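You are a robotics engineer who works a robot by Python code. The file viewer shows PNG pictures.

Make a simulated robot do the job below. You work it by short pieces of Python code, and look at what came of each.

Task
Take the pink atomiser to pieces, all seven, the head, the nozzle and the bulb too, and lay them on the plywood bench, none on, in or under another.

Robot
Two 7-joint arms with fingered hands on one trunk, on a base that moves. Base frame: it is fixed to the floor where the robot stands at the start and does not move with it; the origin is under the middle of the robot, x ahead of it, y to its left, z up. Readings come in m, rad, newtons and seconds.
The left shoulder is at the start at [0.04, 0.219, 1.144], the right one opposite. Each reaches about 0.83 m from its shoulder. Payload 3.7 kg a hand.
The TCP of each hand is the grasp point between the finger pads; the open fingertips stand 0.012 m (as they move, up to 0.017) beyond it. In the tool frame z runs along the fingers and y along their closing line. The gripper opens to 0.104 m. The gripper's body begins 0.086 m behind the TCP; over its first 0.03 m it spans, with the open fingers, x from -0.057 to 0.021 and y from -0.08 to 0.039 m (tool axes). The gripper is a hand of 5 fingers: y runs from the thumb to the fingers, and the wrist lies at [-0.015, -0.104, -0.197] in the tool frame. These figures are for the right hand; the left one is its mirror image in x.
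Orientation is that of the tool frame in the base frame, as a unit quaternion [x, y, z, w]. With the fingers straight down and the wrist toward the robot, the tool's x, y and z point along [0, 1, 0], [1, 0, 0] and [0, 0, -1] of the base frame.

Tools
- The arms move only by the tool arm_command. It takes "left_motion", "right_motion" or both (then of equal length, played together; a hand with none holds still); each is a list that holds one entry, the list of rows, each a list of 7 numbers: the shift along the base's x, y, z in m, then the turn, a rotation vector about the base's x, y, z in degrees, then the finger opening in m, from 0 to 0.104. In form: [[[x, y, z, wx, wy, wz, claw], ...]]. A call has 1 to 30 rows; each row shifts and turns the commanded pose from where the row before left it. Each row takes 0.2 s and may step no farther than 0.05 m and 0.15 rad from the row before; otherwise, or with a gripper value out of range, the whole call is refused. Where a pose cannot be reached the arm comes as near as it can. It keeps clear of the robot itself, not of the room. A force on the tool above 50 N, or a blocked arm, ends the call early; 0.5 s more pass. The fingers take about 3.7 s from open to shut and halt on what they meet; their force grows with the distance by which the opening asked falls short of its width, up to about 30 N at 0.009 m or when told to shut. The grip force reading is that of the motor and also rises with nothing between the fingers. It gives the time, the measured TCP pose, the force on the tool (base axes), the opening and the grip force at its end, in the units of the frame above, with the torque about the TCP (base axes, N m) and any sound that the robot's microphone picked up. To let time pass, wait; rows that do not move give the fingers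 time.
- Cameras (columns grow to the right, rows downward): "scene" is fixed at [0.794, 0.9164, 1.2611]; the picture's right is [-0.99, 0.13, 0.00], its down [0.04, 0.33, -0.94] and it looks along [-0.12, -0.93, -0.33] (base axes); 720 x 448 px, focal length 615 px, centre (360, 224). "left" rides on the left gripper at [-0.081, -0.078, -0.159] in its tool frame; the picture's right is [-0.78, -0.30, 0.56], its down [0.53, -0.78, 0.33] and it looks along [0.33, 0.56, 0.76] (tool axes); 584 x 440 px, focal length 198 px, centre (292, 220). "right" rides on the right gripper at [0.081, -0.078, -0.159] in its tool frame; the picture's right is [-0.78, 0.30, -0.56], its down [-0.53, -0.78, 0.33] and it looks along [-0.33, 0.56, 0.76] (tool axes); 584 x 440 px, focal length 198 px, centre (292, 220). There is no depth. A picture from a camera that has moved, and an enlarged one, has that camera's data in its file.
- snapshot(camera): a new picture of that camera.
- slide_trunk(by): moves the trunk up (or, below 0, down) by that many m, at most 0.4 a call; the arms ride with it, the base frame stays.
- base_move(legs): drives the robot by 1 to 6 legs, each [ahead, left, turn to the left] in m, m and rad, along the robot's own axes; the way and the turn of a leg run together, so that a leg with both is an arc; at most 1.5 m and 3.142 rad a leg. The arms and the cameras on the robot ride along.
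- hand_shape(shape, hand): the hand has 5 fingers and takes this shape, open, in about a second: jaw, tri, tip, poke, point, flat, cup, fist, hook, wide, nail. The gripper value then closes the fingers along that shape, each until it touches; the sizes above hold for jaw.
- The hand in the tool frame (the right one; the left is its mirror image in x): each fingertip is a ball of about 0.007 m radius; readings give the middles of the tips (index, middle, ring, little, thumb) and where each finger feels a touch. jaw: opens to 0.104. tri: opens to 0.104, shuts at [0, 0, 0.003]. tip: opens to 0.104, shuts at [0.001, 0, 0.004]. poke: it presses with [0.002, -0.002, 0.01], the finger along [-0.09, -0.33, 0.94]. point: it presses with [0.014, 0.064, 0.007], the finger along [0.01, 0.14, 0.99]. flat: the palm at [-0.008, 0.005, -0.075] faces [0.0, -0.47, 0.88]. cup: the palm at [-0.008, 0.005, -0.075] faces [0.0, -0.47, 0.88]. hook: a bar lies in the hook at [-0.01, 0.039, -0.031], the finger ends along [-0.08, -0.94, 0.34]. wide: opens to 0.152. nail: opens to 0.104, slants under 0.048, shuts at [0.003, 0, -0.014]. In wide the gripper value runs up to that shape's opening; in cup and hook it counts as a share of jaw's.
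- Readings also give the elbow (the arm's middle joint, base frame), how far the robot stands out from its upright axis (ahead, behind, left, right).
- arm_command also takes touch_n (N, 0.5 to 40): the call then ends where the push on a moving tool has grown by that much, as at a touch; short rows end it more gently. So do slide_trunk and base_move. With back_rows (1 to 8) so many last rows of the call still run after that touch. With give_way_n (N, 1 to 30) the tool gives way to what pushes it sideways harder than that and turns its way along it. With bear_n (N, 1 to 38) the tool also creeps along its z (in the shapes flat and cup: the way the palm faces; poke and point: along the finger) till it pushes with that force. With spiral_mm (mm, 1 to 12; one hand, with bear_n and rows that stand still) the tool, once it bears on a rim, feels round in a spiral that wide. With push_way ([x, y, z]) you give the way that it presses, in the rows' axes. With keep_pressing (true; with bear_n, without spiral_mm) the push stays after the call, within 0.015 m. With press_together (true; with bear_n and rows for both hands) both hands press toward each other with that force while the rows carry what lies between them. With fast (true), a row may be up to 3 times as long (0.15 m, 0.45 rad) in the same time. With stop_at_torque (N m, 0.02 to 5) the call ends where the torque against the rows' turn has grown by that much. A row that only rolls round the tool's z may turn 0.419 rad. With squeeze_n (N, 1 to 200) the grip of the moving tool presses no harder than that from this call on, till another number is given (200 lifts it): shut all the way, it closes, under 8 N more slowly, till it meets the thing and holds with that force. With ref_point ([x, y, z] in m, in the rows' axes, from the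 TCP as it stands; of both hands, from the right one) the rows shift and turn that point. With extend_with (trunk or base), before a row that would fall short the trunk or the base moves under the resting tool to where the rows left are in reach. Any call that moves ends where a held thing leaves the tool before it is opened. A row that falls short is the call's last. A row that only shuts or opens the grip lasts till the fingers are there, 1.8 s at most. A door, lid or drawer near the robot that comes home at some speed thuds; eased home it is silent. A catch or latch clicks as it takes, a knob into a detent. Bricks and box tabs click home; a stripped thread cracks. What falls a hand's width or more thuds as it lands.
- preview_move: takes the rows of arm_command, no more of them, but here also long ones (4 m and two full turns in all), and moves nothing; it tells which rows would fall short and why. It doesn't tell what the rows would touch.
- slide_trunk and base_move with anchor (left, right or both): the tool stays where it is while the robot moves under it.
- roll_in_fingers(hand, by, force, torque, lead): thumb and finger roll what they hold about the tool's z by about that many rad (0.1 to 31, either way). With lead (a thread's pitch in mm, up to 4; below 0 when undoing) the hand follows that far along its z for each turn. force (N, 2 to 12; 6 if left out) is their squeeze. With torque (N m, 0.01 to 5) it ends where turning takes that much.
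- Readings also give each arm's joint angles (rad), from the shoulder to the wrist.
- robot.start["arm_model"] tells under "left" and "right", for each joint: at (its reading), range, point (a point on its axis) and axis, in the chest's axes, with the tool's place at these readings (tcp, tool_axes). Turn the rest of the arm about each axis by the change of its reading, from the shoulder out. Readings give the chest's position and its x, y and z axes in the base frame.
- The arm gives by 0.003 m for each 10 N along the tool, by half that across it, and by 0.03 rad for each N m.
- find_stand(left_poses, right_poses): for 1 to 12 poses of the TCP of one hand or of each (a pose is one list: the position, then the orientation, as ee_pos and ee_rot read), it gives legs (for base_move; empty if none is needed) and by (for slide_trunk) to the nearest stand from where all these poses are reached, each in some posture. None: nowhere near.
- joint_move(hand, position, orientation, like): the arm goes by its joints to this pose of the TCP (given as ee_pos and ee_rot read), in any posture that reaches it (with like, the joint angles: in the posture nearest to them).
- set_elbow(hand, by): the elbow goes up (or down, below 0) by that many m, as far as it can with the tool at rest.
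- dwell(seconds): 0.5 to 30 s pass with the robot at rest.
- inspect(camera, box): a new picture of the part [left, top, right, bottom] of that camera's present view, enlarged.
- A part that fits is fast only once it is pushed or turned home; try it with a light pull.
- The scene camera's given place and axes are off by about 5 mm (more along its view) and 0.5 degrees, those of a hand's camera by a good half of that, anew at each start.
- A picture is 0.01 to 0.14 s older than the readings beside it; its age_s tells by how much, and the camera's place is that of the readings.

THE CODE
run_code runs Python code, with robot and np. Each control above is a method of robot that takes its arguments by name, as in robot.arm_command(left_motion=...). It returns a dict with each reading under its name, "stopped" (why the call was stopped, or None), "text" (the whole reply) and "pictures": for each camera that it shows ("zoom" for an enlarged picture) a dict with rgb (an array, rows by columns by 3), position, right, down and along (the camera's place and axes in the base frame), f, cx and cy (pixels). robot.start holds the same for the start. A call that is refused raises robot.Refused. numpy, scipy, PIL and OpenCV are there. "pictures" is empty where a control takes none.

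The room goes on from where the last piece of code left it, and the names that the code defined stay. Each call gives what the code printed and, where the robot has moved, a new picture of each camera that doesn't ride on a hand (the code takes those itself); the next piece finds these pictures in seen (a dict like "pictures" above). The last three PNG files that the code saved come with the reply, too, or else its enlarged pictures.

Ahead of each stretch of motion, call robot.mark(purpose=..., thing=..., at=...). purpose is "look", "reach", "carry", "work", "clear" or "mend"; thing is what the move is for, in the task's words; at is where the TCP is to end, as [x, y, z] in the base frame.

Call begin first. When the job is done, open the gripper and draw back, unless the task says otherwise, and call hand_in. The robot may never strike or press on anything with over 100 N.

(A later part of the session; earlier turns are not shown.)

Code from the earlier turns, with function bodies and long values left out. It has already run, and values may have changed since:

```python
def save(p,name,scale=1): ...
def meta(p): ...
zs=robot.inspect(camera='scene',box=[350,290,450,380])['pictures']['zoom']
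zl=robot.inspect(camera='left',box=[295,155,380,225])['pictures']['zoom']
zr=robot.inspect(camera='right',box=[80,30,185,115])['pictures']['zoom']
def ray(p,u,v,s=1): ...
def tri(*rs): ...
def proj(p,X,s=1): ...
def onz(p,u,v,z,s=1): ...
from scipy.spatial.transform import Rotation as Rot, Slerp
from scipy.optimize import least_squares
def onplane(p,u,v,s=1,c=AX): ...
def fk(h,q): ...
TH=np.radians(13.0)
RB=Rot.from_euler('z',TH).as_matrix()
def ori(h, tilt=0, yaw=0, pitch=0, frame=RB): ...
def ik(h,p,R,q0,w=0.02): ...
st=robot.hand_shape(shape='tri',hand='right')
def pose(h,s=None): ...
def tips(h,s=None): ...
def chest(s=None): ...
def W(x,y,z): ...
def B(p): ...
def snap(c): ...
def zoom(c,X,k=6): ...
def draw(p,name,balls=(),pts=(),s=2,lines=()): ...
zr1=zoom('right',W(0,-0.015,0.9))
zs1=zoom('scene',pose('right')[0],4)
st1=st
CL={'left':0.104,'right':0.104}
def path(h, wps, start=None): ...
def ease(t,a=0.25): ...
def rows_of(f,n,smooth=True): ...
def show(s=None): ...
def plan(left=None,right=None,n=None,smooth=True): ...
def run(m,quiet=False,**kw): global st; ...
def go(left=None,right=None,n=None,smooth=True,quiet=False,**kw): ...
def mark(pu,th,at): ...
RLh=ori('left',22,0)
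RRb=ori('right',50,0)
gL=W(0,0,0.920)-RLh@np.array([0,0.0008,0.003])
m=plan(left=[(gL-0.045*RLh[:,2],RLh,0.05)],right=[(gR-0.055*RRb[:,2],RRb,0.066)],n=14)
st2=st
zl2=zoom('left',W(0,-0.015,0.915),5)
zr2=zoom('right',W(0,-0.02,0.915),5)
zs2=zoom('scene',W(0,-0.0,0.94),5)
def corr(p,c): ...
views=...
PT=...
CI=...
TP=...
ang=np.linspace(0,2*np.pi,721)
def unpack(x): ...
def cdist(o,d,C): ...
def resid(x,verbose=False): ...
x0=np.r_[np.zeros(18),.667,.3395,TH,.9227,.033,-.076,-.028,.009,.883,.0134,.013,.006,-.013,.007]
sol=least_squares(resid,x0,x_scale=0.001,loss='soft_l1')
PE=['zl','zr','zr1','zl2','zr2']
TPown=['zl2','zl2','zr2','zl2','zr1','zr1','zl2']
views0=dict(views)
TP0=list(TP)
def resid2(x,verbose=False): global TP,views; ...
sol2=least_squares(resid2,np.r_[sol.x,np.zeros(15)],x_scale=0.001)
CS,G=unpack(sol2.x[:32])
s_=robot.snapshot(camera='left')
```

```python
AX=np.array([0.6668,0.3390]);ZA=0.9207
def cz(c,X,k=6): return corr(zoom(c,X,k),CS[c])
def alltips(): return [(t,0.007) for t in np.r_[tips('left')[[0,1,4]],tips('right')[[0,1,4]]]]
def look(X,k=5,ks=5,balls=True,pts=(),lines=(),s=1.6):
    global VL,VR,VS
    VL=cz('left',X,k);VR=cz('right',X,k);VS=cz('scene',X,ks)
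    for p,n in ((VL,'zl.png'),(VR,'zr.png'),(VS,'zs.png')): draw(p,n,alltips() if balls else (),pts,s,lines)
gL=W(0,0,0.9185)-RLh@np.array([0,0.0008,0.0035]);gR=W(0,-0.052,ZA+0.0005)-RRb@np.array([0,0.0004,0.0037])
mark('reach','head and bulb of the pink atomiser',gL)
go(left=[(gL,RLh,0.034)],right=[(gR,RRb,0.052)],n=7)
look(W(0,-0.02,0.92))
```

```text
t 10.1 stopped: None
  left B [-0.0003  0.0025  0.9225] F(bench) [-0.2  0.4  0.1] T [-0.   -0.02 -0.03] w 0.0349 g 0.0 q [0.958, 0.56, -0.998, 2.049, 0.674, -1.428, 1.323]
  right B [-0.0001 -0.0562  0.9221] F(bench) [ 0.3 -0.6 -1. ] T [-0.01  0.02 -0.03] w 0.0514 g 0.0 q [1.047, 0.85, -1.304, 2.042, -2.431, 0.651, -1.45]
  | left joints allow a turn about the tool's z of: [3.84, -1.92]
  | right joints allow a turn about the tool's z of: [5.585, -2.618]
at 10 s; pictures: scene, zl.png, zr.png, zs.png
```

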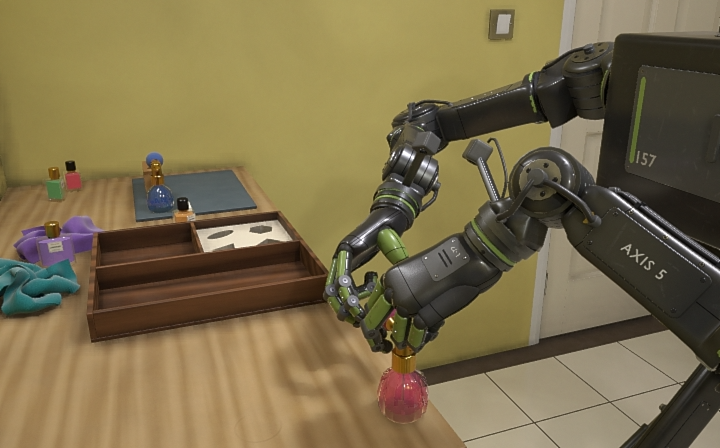

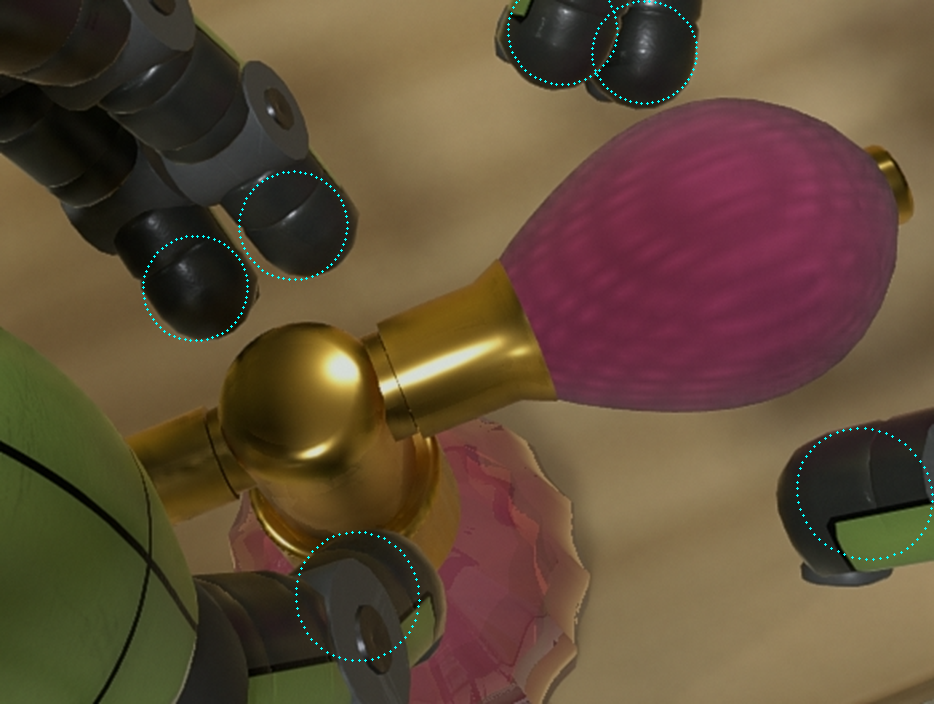

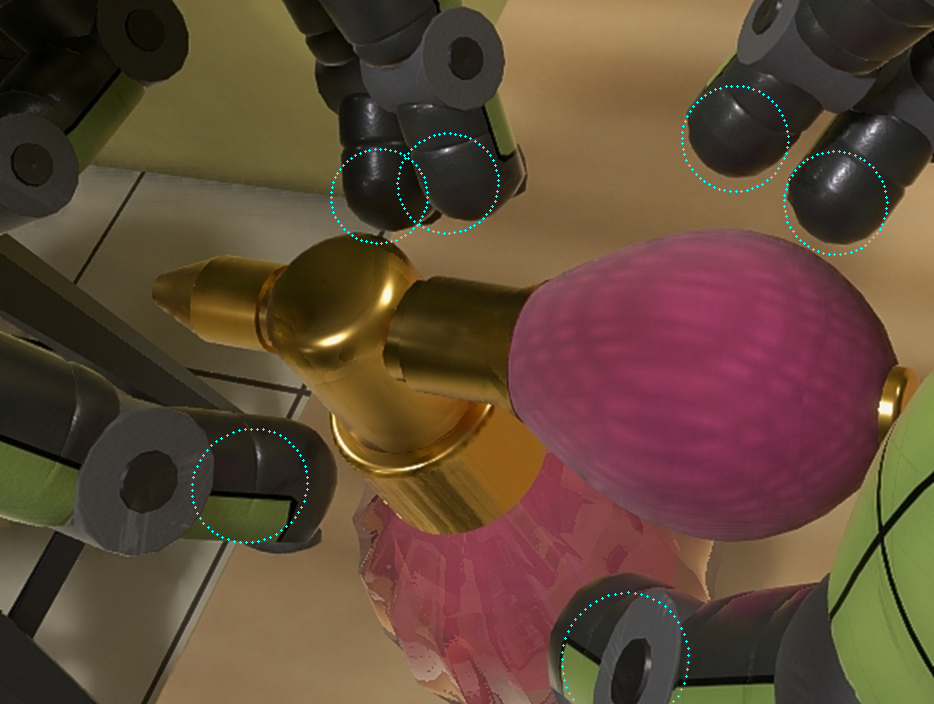

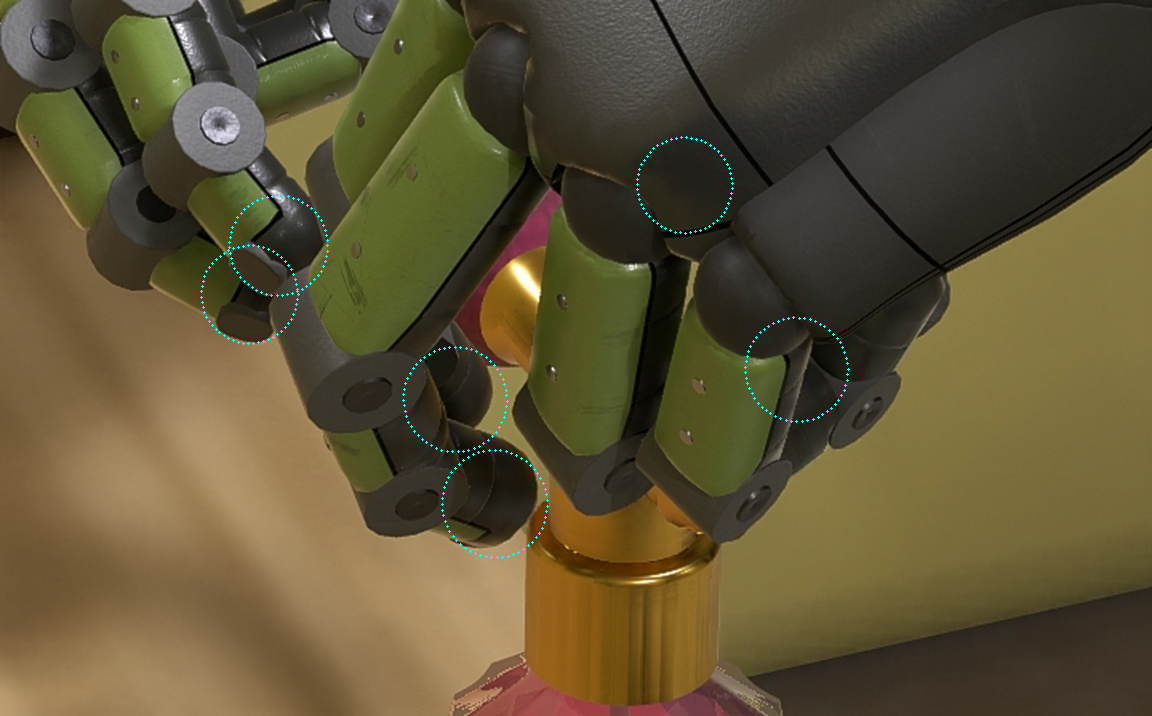

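```python
def row(d=(0,0,0),w=(0,0,0),c=0): return [float(x) for x in np.r_[RB@np.array(d,float),RB@np.array(w,float),c]]
mark('reach','head of the pink atomiser',gL)
run({'left_motion':[[row((-0.0007,0,0),c=0.026),row(c=0.008),row(c=0.008)]]},squeeze_n=25)
mark('reach','bulb',gR)
run({'right_motion':[[row((-0.0005,0,0),c=0.044),row(c=0.024),row(c=0.024)]]},squeeze_n=16)
print(st['left_fingertips'],st['right_fingertips'])
look(W(0,-0.02,0.91),4,4)
```

```text
t 11.6 stopped: None
  left B [-0.0005  0.0015  0.9223] F(bench) [-0.6 -1.   1.1] T [-0.02 -0.05 -0.01] w 0.019 g 25.1 q [0.955, 0.562, -0.998, 2.053, 0.67, -1.428, 1.325]
  right B [-0.0004 -0.0563  0.9221] F(bench) [ 0.5  0.7 -0.5] T [-0.01 -0.01 -0.03] w 0.0514 g 0.0 q [1.047, 0.85, -1.306, 2.042, -2.429, 0.651, -1.45]
  | left_mean force: [-0.09, 0.01, 0.24]
  | left_touch: [[-0.0061, 0.0129, 0.0017], [0.0063, 0.0131, 0.0074], -, -, [-0.0014, -0.0065, 0.0023]]
  | right_mean force: [-0.17, -0.05, -0.2]
  | left joints allow a turn about the tool's z of: [3.84, -1.745]
t 13.4 stopped: None
  left B [-0.0007  0.0013  0.9222] F(bench) [-0.8  0.3 -0.2] T [ 0.01 -0.01 -0.07] w 0.0189 g 25.4 q [0.955, 0.56, -0.998, 2.054, 0.667, -1.435, 1.332]
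  right B [-0.0013 -0.055   0.9231] F(bench) [0.4 0.3 0.2] T [-0.01  0.01 -0.02] w 0.0313 g 11.3 q [1.047, 0.85, -1.304, 2.046, -2.431, 0.656, -1.447]
  | left_mean force: [-1.22, -0.57, 0.53]
  | left_touch: [[-0.0058, 0.0128, 0.0021], [0.0069, 0.0131, 0.007], -, -, [0.0002, -0.0066, 0.0011]]
  | right_mean force: [1.14, 0.63, 0.1]
  | right_touch: [[0.0066, 0.0182, 0.0041], [-0.007, 0.0191, 0.0044], -, -, [-0.0012, -0.017, 0.0029]]
  | right joints allow a turn about the tool's z of: [5.585, -2.618]
[[-0.0088, 0.0159, 0.0027], [0.0098, 0.0152, 0.0037], [0.0247, -0.004, -0.0656], [0.0368, -0.0061, -0.0706], [0.0002, -0.0112, 0.0011]] [[0.0091, 0.0229, 0.0044], [-0.0094, 0.0244, 0.0045], [-0.0246, -0.0076, -0.061], [-0.0356, -0.0068, -0.0672], [-0.0003, -0.0215, 0.0032]]
at 13 s; pictures: scene, zl.png, zr.png, zs.png
```

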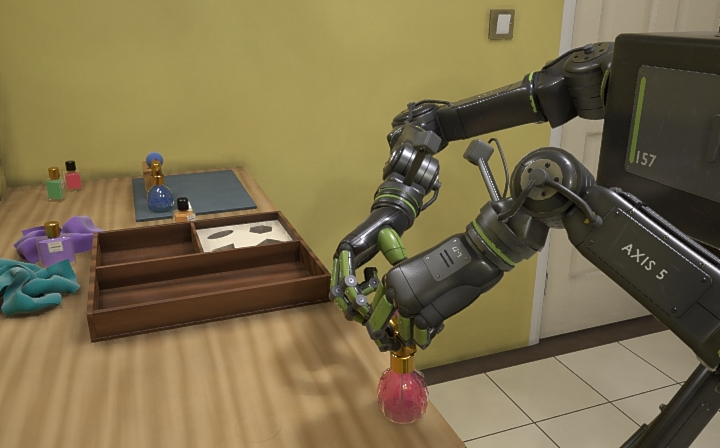

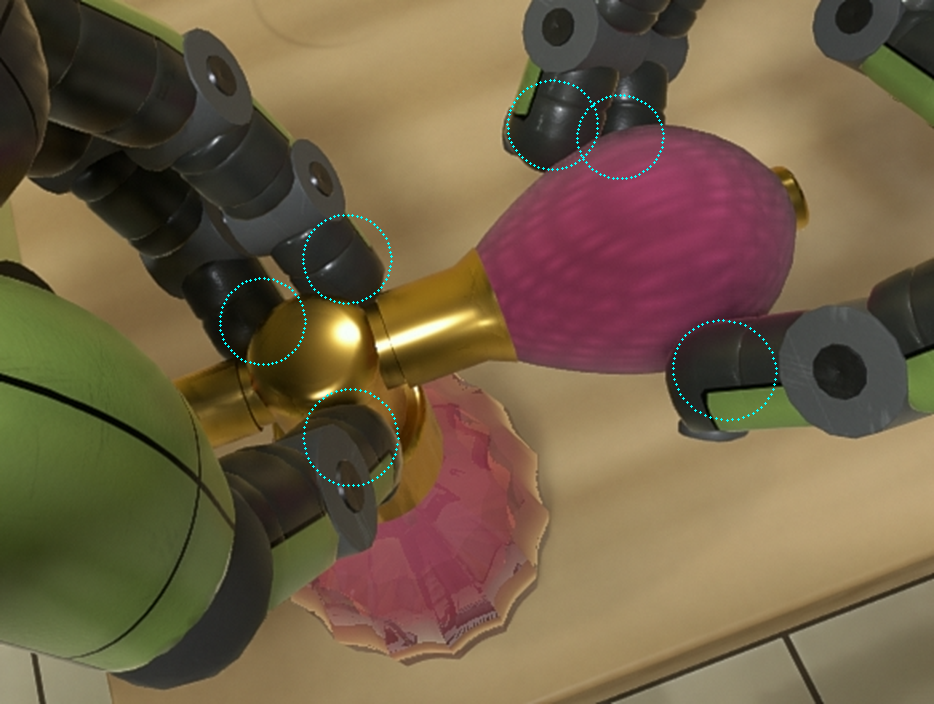

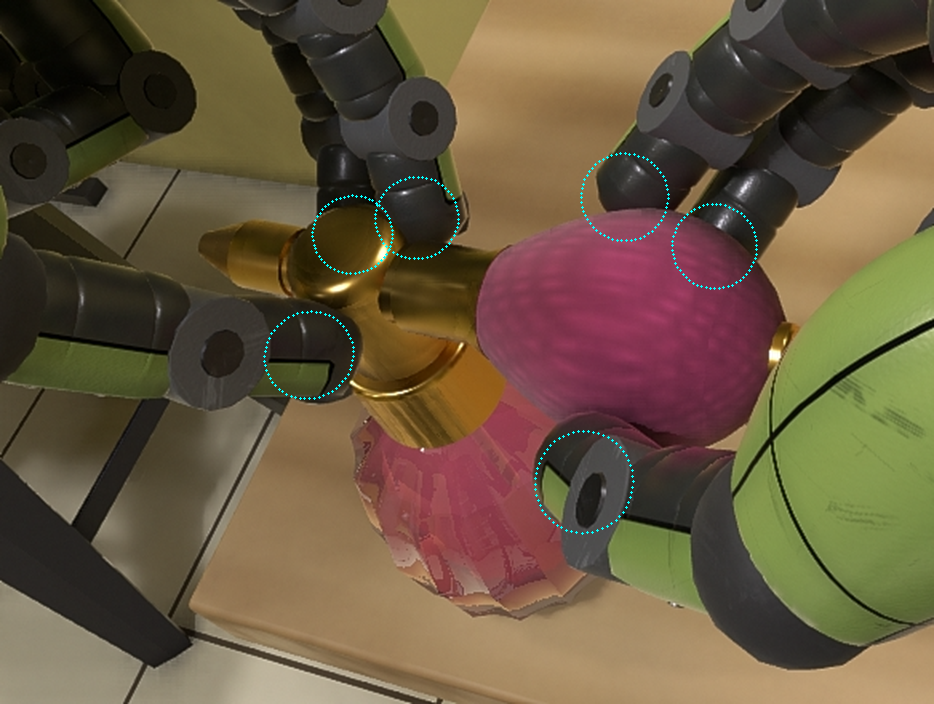

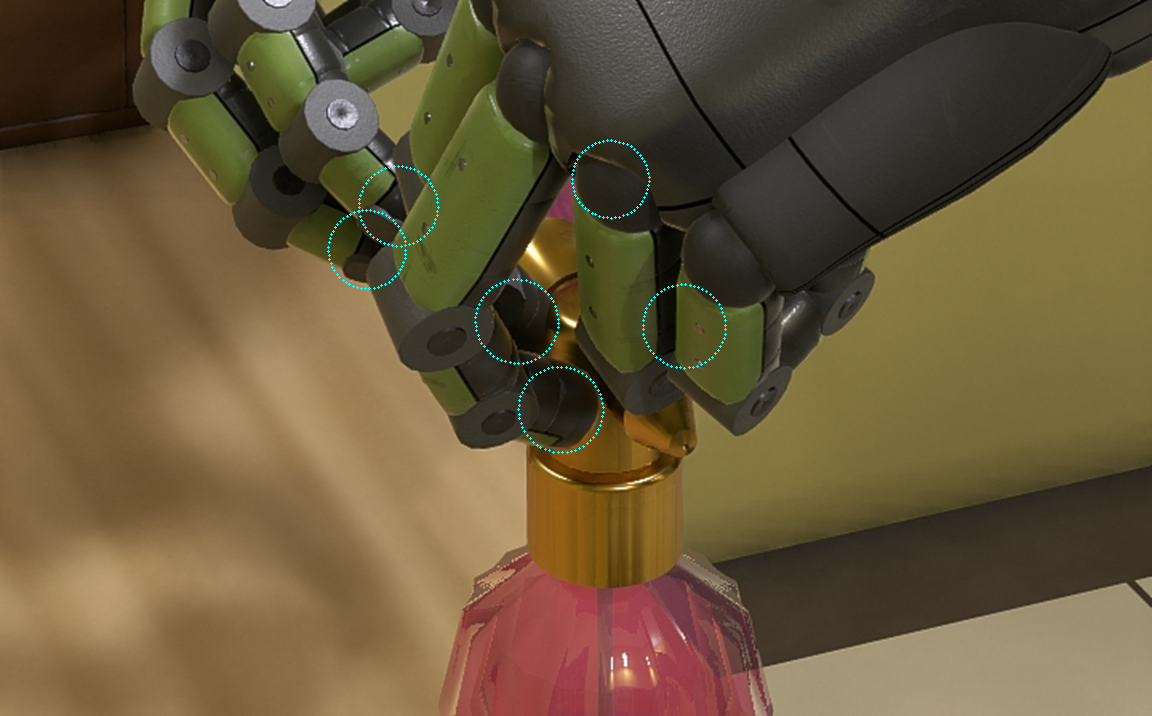

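```python
mark('work','bulb',W(0,-0.075,0.923))
run({'right_motion':[[row(c=0.018)]+[row((0,-0.0015,0),c=0.018) for _ in range(8)]]},squeeze_n=18,touch_n=12)
look(W(0,-0.02,0.91),4,4,balls=False)
```

```text
t 15.7 stopped: None
  left B [-0.0001  0.0015  0.9222] F(bench) [ 0.3 -0.4 -0.1] T [ 0.01 -0.02  0.01] w 0.0188 g 25.1 q [0.955, 0.56, -0.998, 2.054, 0.665, -1.433, 1.332]
  right B [-0.0006 -0.0672  0.9211] F(bench) [-0.1 -0.5  0.2] T [-0.02  0.    0.  ] w 0.029 g 12.5 q [1.047, 0.888, -1.307, 2.049, -2.403, 0.627, -1.473]
  | left_touch: [[-0.0063, 0.013, 0.0017], [0.0067, 0.0138, 0.0082], -, -, [-0.0021, -0.0069, 0.0023]]
  | right_touch: [[0.007, 0.0183, 0.0035], [-0.0062, 0.0188, 0.004], -, -, [-0.0014, -0.0163, 0.0028]]
  | right joints allow a turn about the tool's z of: [6.283, -2.618]
  | heard: pop
at 16 s; pictures: scene, zl.png, zr.png, zs.png
```

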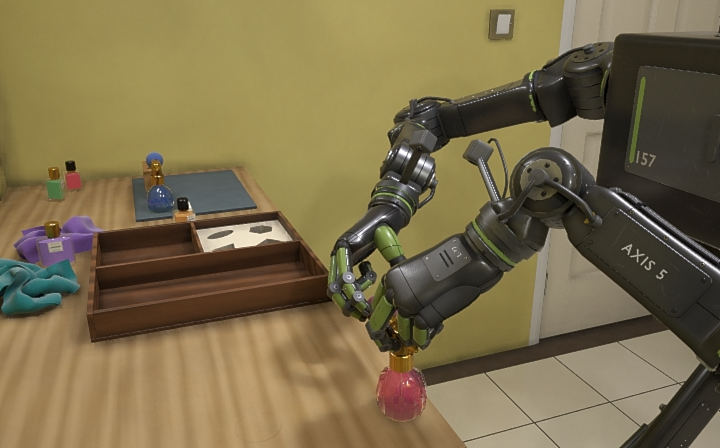

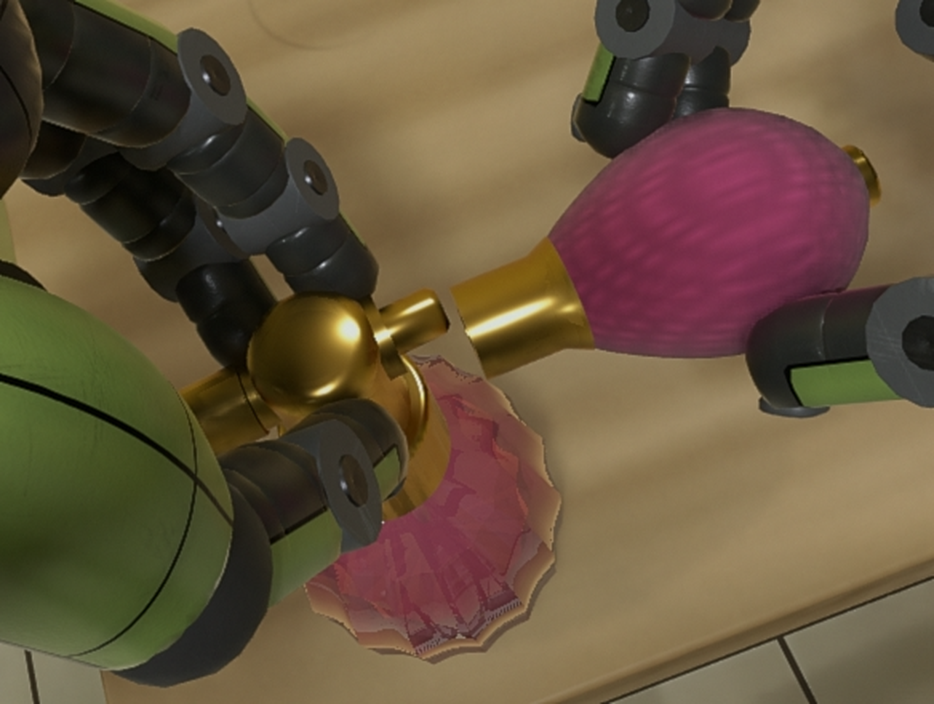

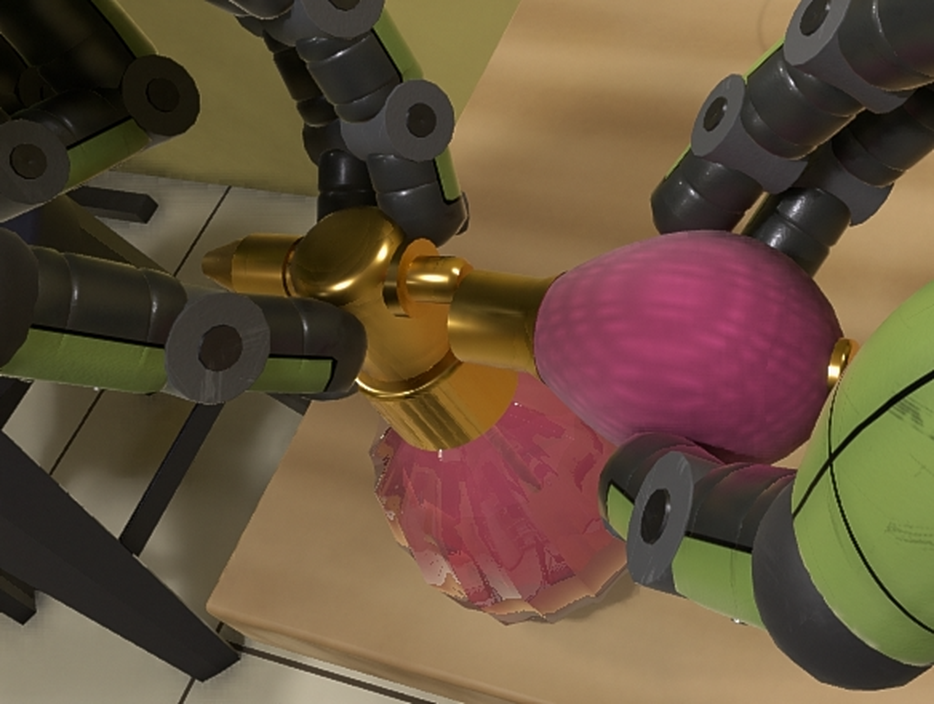

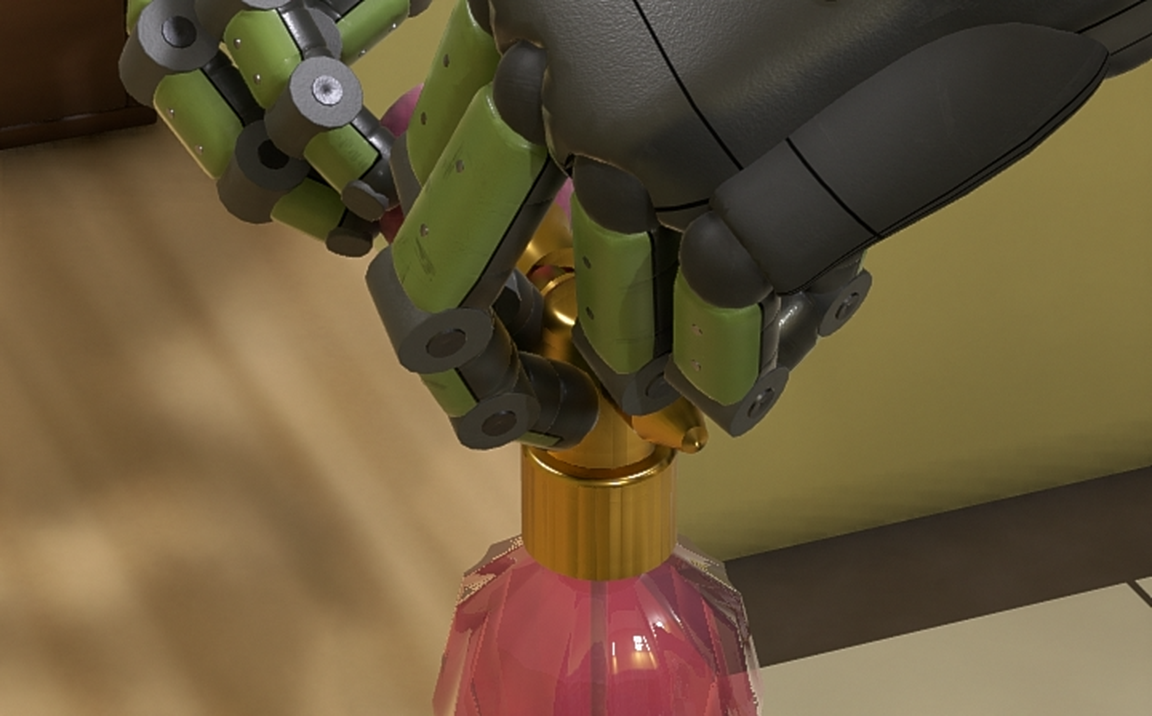

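```python
Rp=ori('right',38,0);p_=W(0.18,-0.175,0.855)
mark('carry','bulb',p_-[0,0,0.011])
m=plan(right=[(W(0.0,-0.095,0.922),None,None),(W(0.15,-0.165,0.895),Rp,None),(p_,Rp,None)],n=12)
pv=robot.preview_move(**m)['text'];print(pv)
if pv.startswith('every row'):
    run(m)
    run({'right_motion':[[row((0,0,-0.002),c=CL['right']) for _ in range(9)]]},touch_n=1.5)
look(pose('right')[0],4,5,balls=False)
```

```text
every row is in reach
right fingertips at the last pose, as now bent (base frame): [[0.901, 0.223, 0.859], [0.905, 0.209, 0.848], [0.89, 0.149, 0.894], [0.892, 0.136, 0.89], [0.86, 0.204, 0.854]]
t 18.4 stopped: None
  left B [-0.0002  0.0011  0.9222] F(bench) [-0.  -0.6 -0.2] T [-0.02 -0.05  0.01] w 0.0188 g 25.6 q [0.956, 0.559, -0.998, 2.056, 0.665, -1.438, 1.333]
  right B [ 0.1797 -0.1753  0.8576] F(bench) [ 0.5  0.5 -0.2] T [-0.01  0.    0.  ] w 0.0301 g 12.7 q [1.225, 0.641, -1.405, 1.119, -1.463, 0.56, -2.658]
  | left_touch: [[-0.0062, 0.0131, 0.0017], [0.0051, 0.0137, 0.0085], -, -, [-0.0017, -0.0075, 0.002]]
  | right_touch: [[0.0074, 0.017, 0.0035], [-0.0075, 0.0177, 0.0032], -, -, [0.0001, -0.0181, 0.0038]]
  | right joints allow a turn about the tool's z of: [1.396, -0.175]
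t 20.8 stopped: stopped in row 9 (right hand): the force on the tool changed by as much as was asked; the commanded pose now lies on the row's line, as far along as the tool got
  left B [-0.0002  0.0012  0.9222] F(bench) [-1.2 -0.3 -0.3] T [-0.04  0.03 -0.01] w 0.0186 g 25.1 q [0.956, 0.559, -0.998, 2.054, 0.667, -1.438, 1.333]
  right B [ 0.1796 -0.1754  0.8429] F(bench) [-0.2  0.7  1.1] T [ 0.02 -0.01 -0.02] w 0.0307 g 14.0 q [1.196, 0.625, -1.396, 1.091, -1.454, 0.541, -2.691]
  | left_touch: [[-0.0071, 0.0124, 0.0022], [0.0061, 0.0126, 0.0082], -, -, [-0.0005, -0.0069, 0.0019]]
  | right_touch: [[0.0071, 0.0168, 0.0039], [-0.0076, 0.0179, 0.0033], -, -, [-0.0013, -0.0165, 0.0024]]
  | right joints allow a turn about the tool's z of: [1.396, 0.0]
  | stopped in row 9 (right hand): the force on the tool changed by as much as was asked; the commanded pose now lies on the row's line, as far along as the tool got
at 21 s; pictures: scene, zl.png, zr.png, zs.png
```

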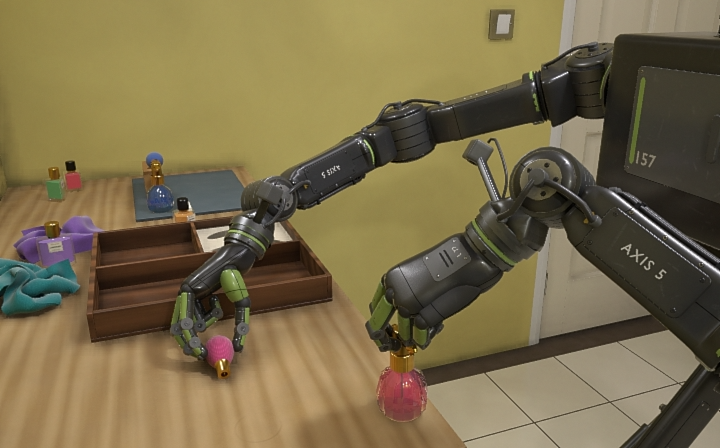

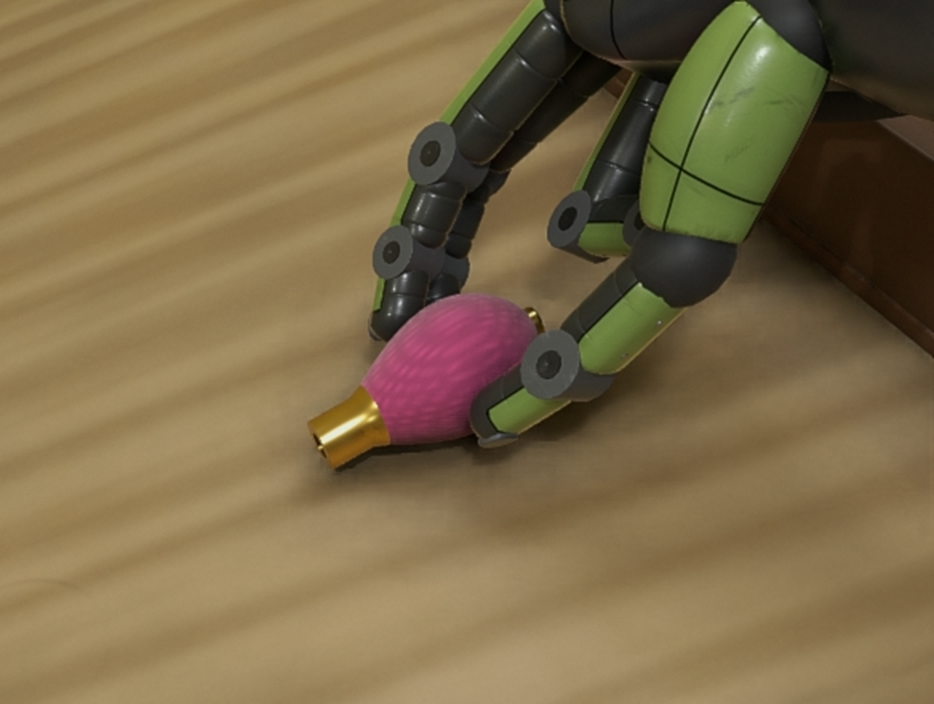

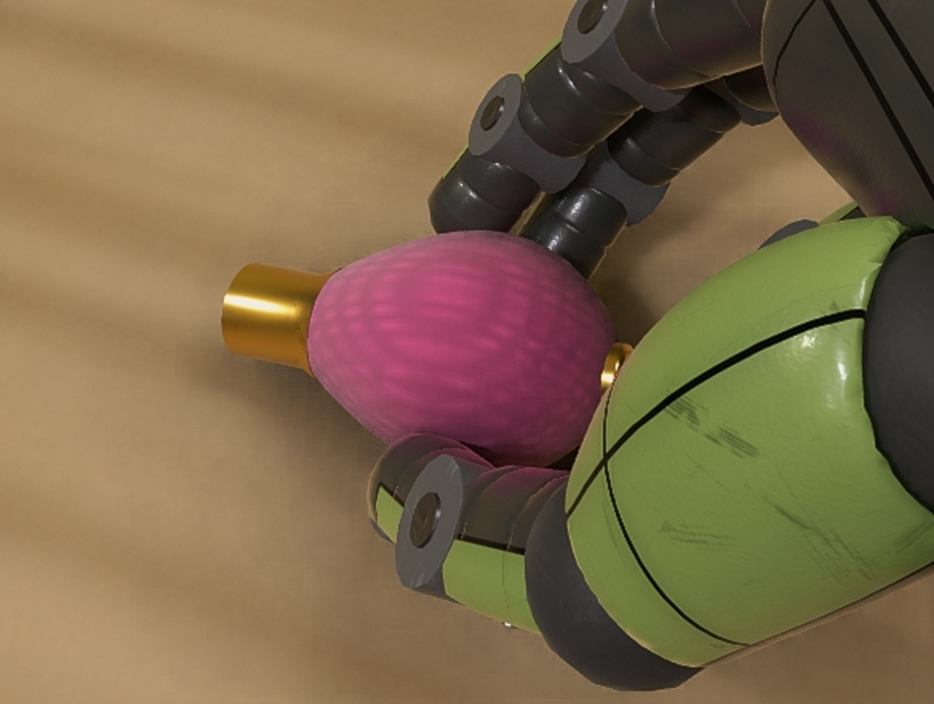

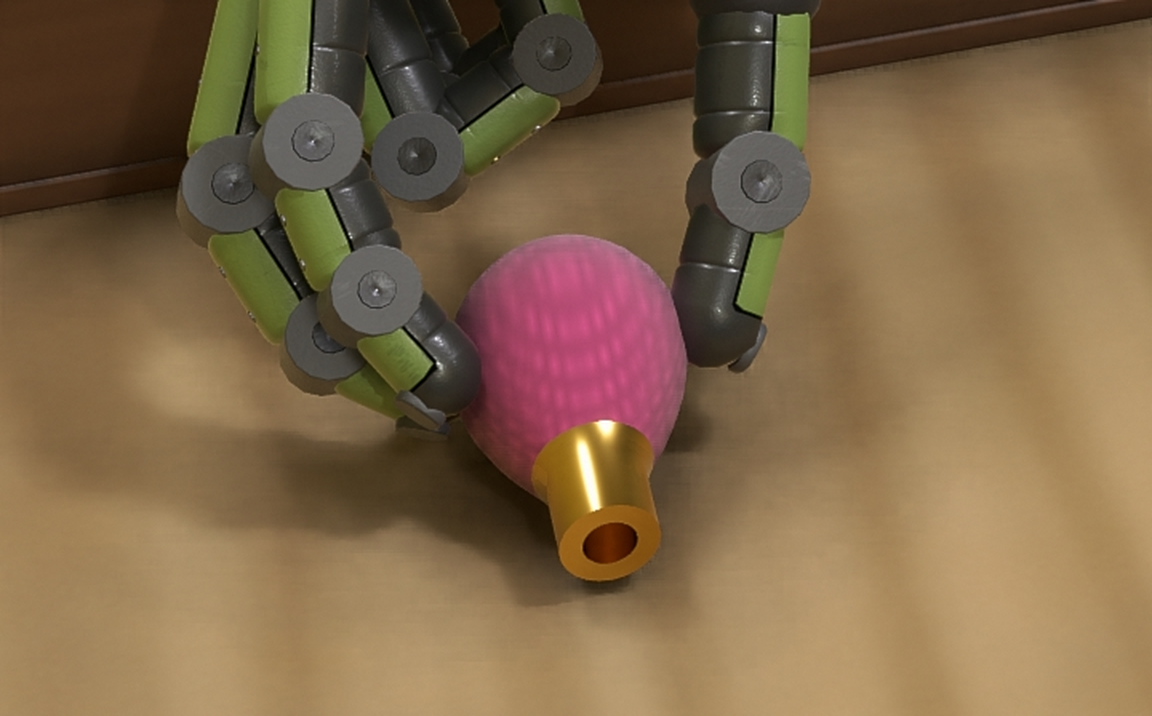

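```python
mark('clear','bulb',pose('right')[0])
run({'right_motion':[[row(c=0.052)]],'left_motion':[[row(c=0.036)]]})
look(W(0,0,0.90),4,4,balls=False)
```

```text
t 22.4 stopped: None
  left B [-0.      0.0011  0.9221] F(bench) [ 0.1 -0.7  0.7] T [ 0.01  0.02 -0.02] w 0.038 g 0.0 q [0.956, 0.559, -0.998, 2.056, 0.667, -1.436, 1.333]
  right B [ 0.1792 -0.1754  0.8427] F(bench) [ 0.1  0.6 -0.3] T [-0.07 -0.02 -0.01] w 0.0523 g 0.1 q [1.197, 0.627, -1.398, 1.094, -1.457, 0.539, -2.688]
  | left_mean force: [-0.26, 0.03, 0.04]
  | right_mean force: [-0.07, -0.01, 0.25]
  | left joints allow a turn about the tool's z of: [3.84, -1.745]
  | right joints allow a turn about the tool's z of: [1.396, 0.0]
at 22 s; pictures: scene, zl.png, zr.png, zs.png
```

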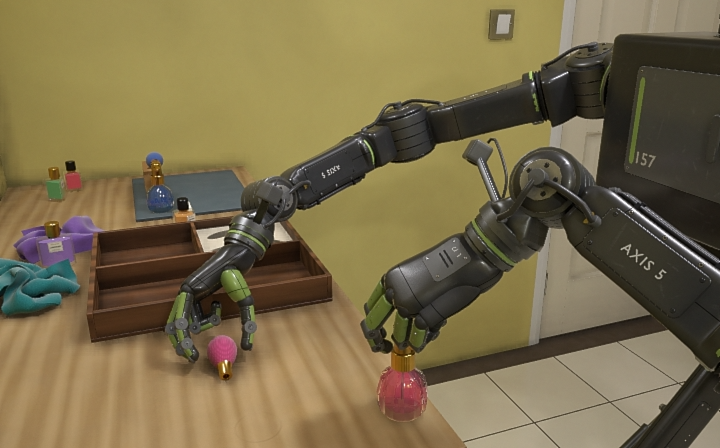

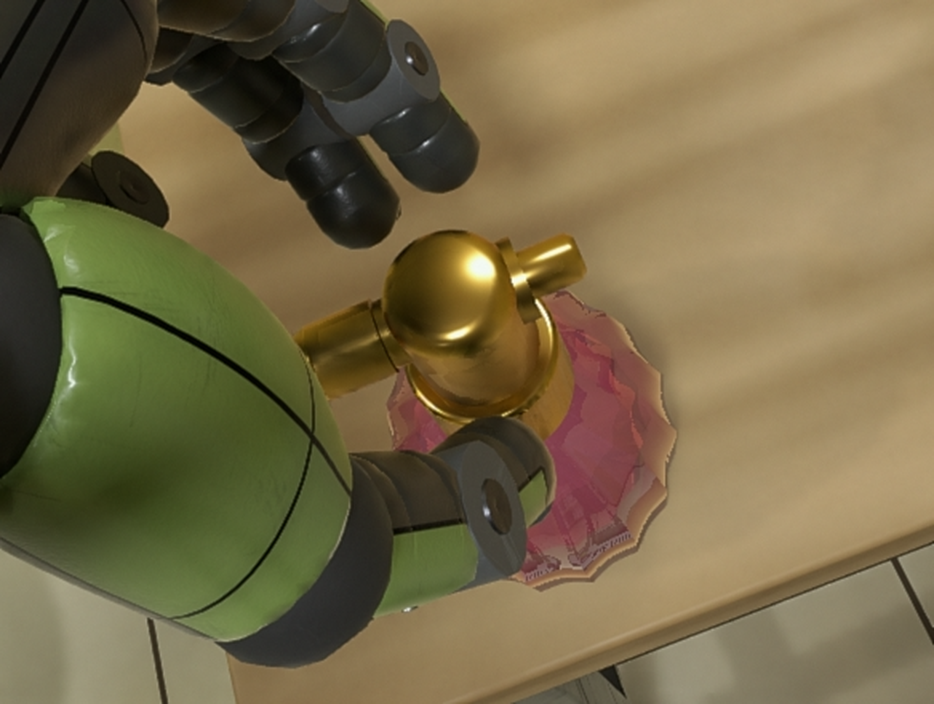

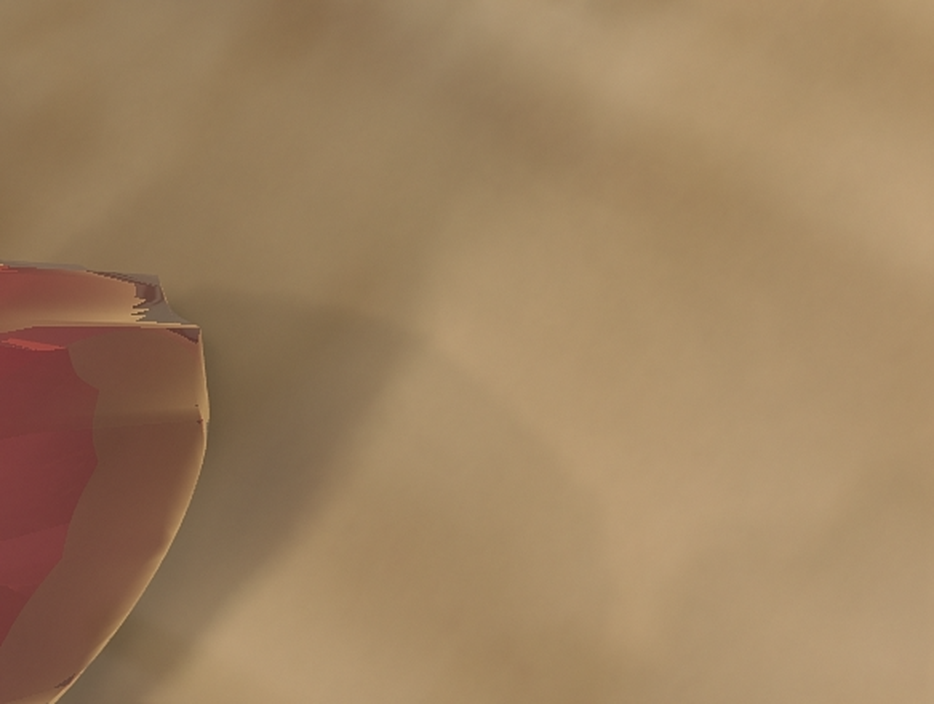

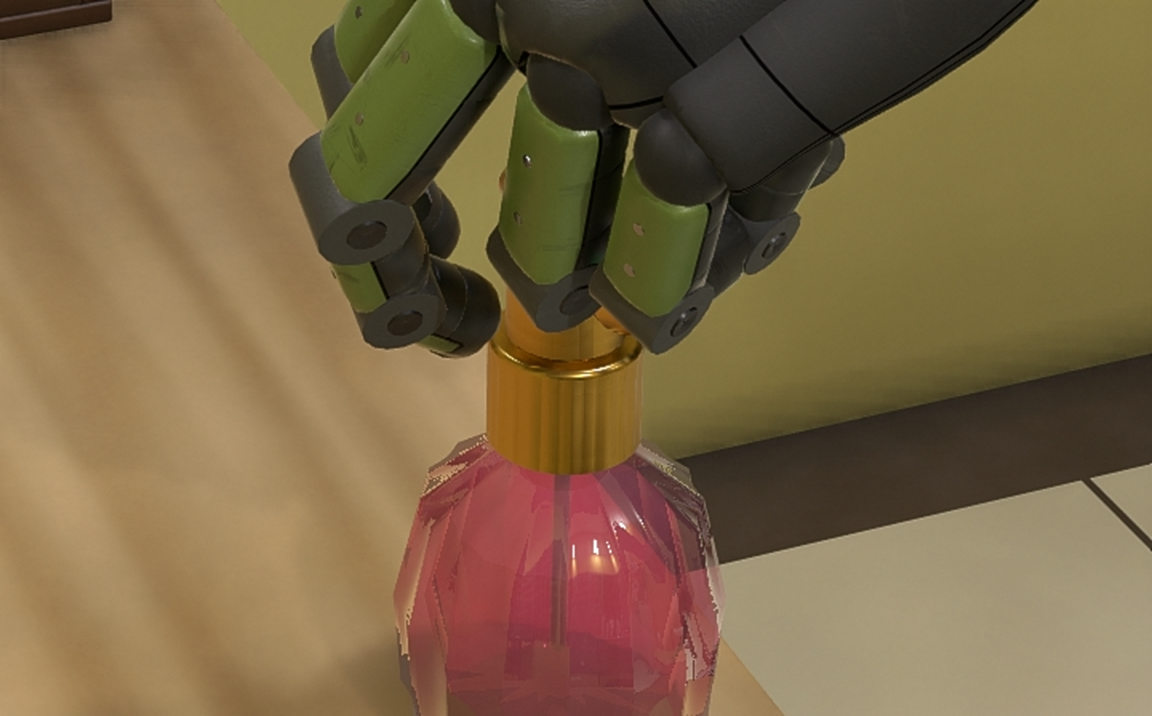

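```python
RLn=ori('left',88,4);RRh=ori('right',35,-3)
gRh=W(0,-0.002,0.9165)-RRh@np.array([0,0.002,0.003])
pR=pose('right')[0]
m=plan(left=[(W(-0.001,0.022,0.942),ori('left',35,1),0.036),(W(-0.003,0.045,0.94),ori('left',65,3),0.034),(W(-0.004,0.055,0.922),RLn,0.032)],
       right=[(pR+RB@np.array([-0.003,-0.015,0.045]),None,0.052),(W(0.07,-0.10,0.95),RRh,0.046),(gRh-0.04*RRh[:,2],RRh,0.04)],n=13)
pv=robot.preview_move(**m)['text'];print(pv)
if pv.startswith('every row'):
    mark('reach','nozzle',W(-0.001,0.02,0.921))
    run(m)
    look(W(0,0.005,0.915),5,6,balls=True)
```

```text
every row is in reach
left fingertips at the last pose, as now bent (base frame): [[0.675, 0.396, 0.931], [0.675, 0.396, 0.912], [0.627, 0.444, 0.899], [0.624, 0.451, 0.887], [0.627, 0.382, 0.922]]
right fingertips at the last pose, as now bent (base frame): [[0.701, 0.327, 0.953], [0.703, 0.313, 0.944], [0.673, 0.259, 0.985], [0.673, 0.246, 0.983], [0.636, 0.308, 0.95]]
t 26.2 stopped: None
  left B [-0.0061  0.0545  0.9218] F(bench) [0.8 0.4 0. ] T [-0.04 -0.01 -0.03] w 0.0324 g 0.0 q [0.199, 0.744, -0.532, 1.876, 1.965, -0.262, 0.326]
  right B [-0.0032 -0.0269  0.9537] F(bench) [-0.4  0.1  0.6] T [ 0.01 -0.03 -0.01] w 0.0399 g 0.0 q [1.372, 0.675, -1.47, 2.079, -2.386, 1.052, -1.326]
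  | left joints allow a turn about the tool's z of: [2.967, 0.0]
  | right joints allow a turn about the tool's z of: [5.061, -2.793]
at 26 s; pictures: scene, zl.png, zr.png, zs.png
```

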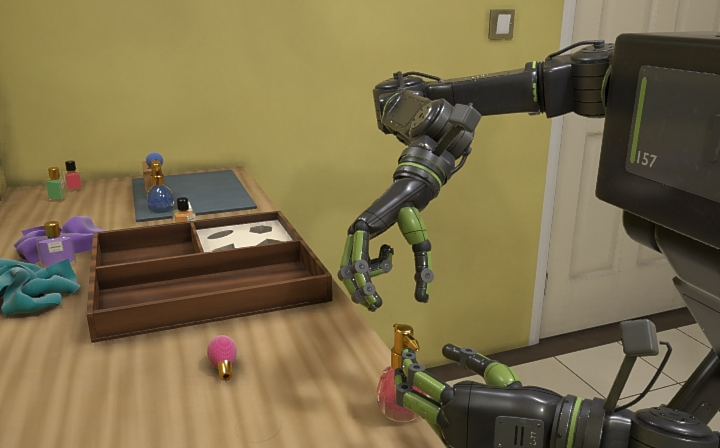

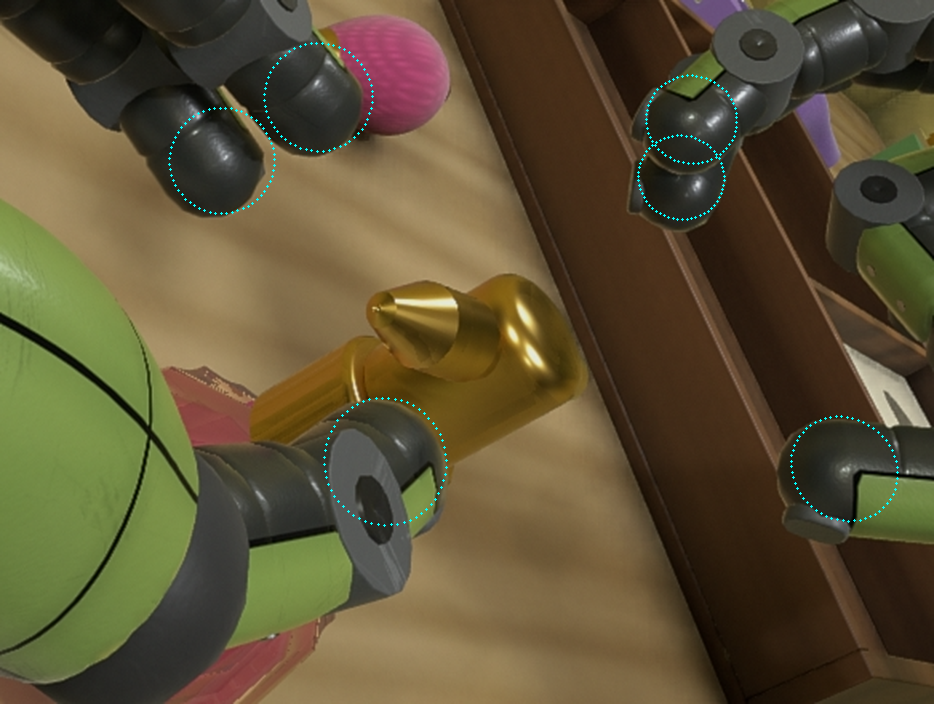

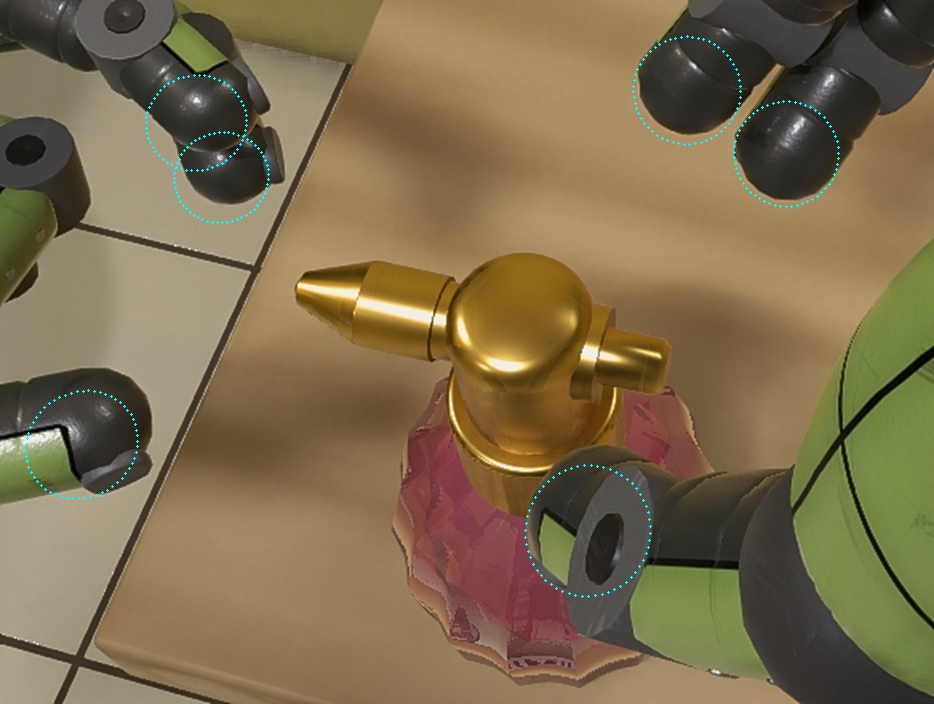

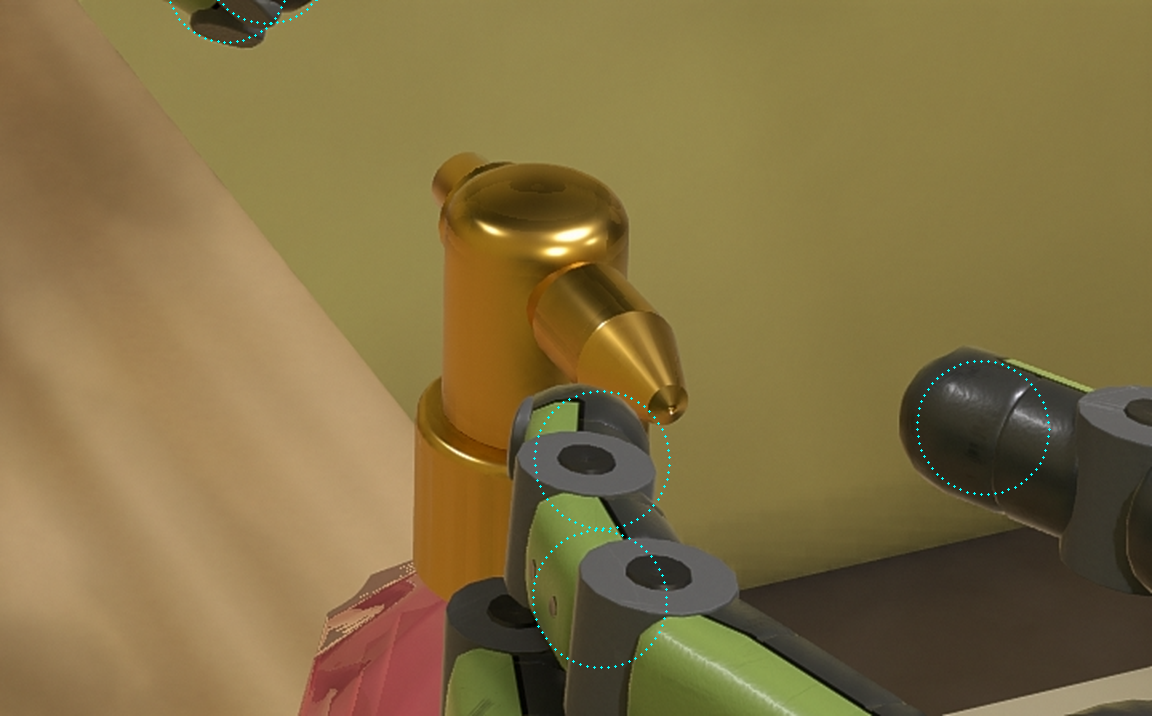

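```python
def T3(l=None,r=None,s=None,sc=1.6):
    rs=[ray(v,*uv,sc) for v,uv in ((VL,l),(VR,r),(VS,s)) if uv is not None]
    x,e=tri(*rs);return B(x),e
print('apex',T3((379,309),(295,290),(670,403)),T3(None,(295,290),(670,403)),T3((379,309),(295,290)))
print('apex on z',B(onz(VL,379,309,ZA,1.6)),B(onz(VR,295,290,ZA,1.6)),B(onz(VS,670,403,ZA,1.6)))
print('cone base',T3((420,325),(361,302),(631,364)),T3(None,(361,302),(631,364)))
print('seam',B(onz(VR,441,319,ZA,1.6)),'spigot end',B(onz(VR,662,365,ZA,1.6)))
print('head top',T3(None,(521,303),(536,196)))
print('L thumb seen',T3(None,(103,418),(968,418)),'read',B(tips('left')[4]))
print('L index seen',T3(None,(205,105),(577,447)),'read',B(tips('left')[0]))
```

```text
apex (array([-0.0011,  0.0313,  0.919 ]), [0.0019, 0.0013, 0.0012]) (array([-0.0005,  0.0314,  0.9206]), [0.0001, 0.0001]) (array([-0.0009,  0.0318,  0.9179]), [0.0014, 0.0014])
apex on z [-0.0055  0.0379  0.9207] [-0.0005  0.0313  0.9207] [-0.0006  0.0316  0.9207]
cone base (array([-0.0009,  0.0215,  0.9189]), [0.0019, 0.0016, 0.0008]) (array([-0.0001,  0.0218,  0.9203]), [0.0005, 0.0005])
seam [0.0005 0.0095 0.9207] spigot end [ 0.0016 -0.0227  0.9207]
head top (array([ 0.0012, -0.0021,  0.9292]), [0.001, 0.001])
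L thumb seen (array([-0.0263,  0.0488,  0.9229]), [0.0012, 0.0012]) read [-0.029   0.0498  0.9215]
L index seen (array([0.0199, 0.0515, 0.9311]), [0.0001, 0.0001]) read [0.0175 0.0523 0.9295]
at 26 s; pictures: none, as the robot has not moved
```

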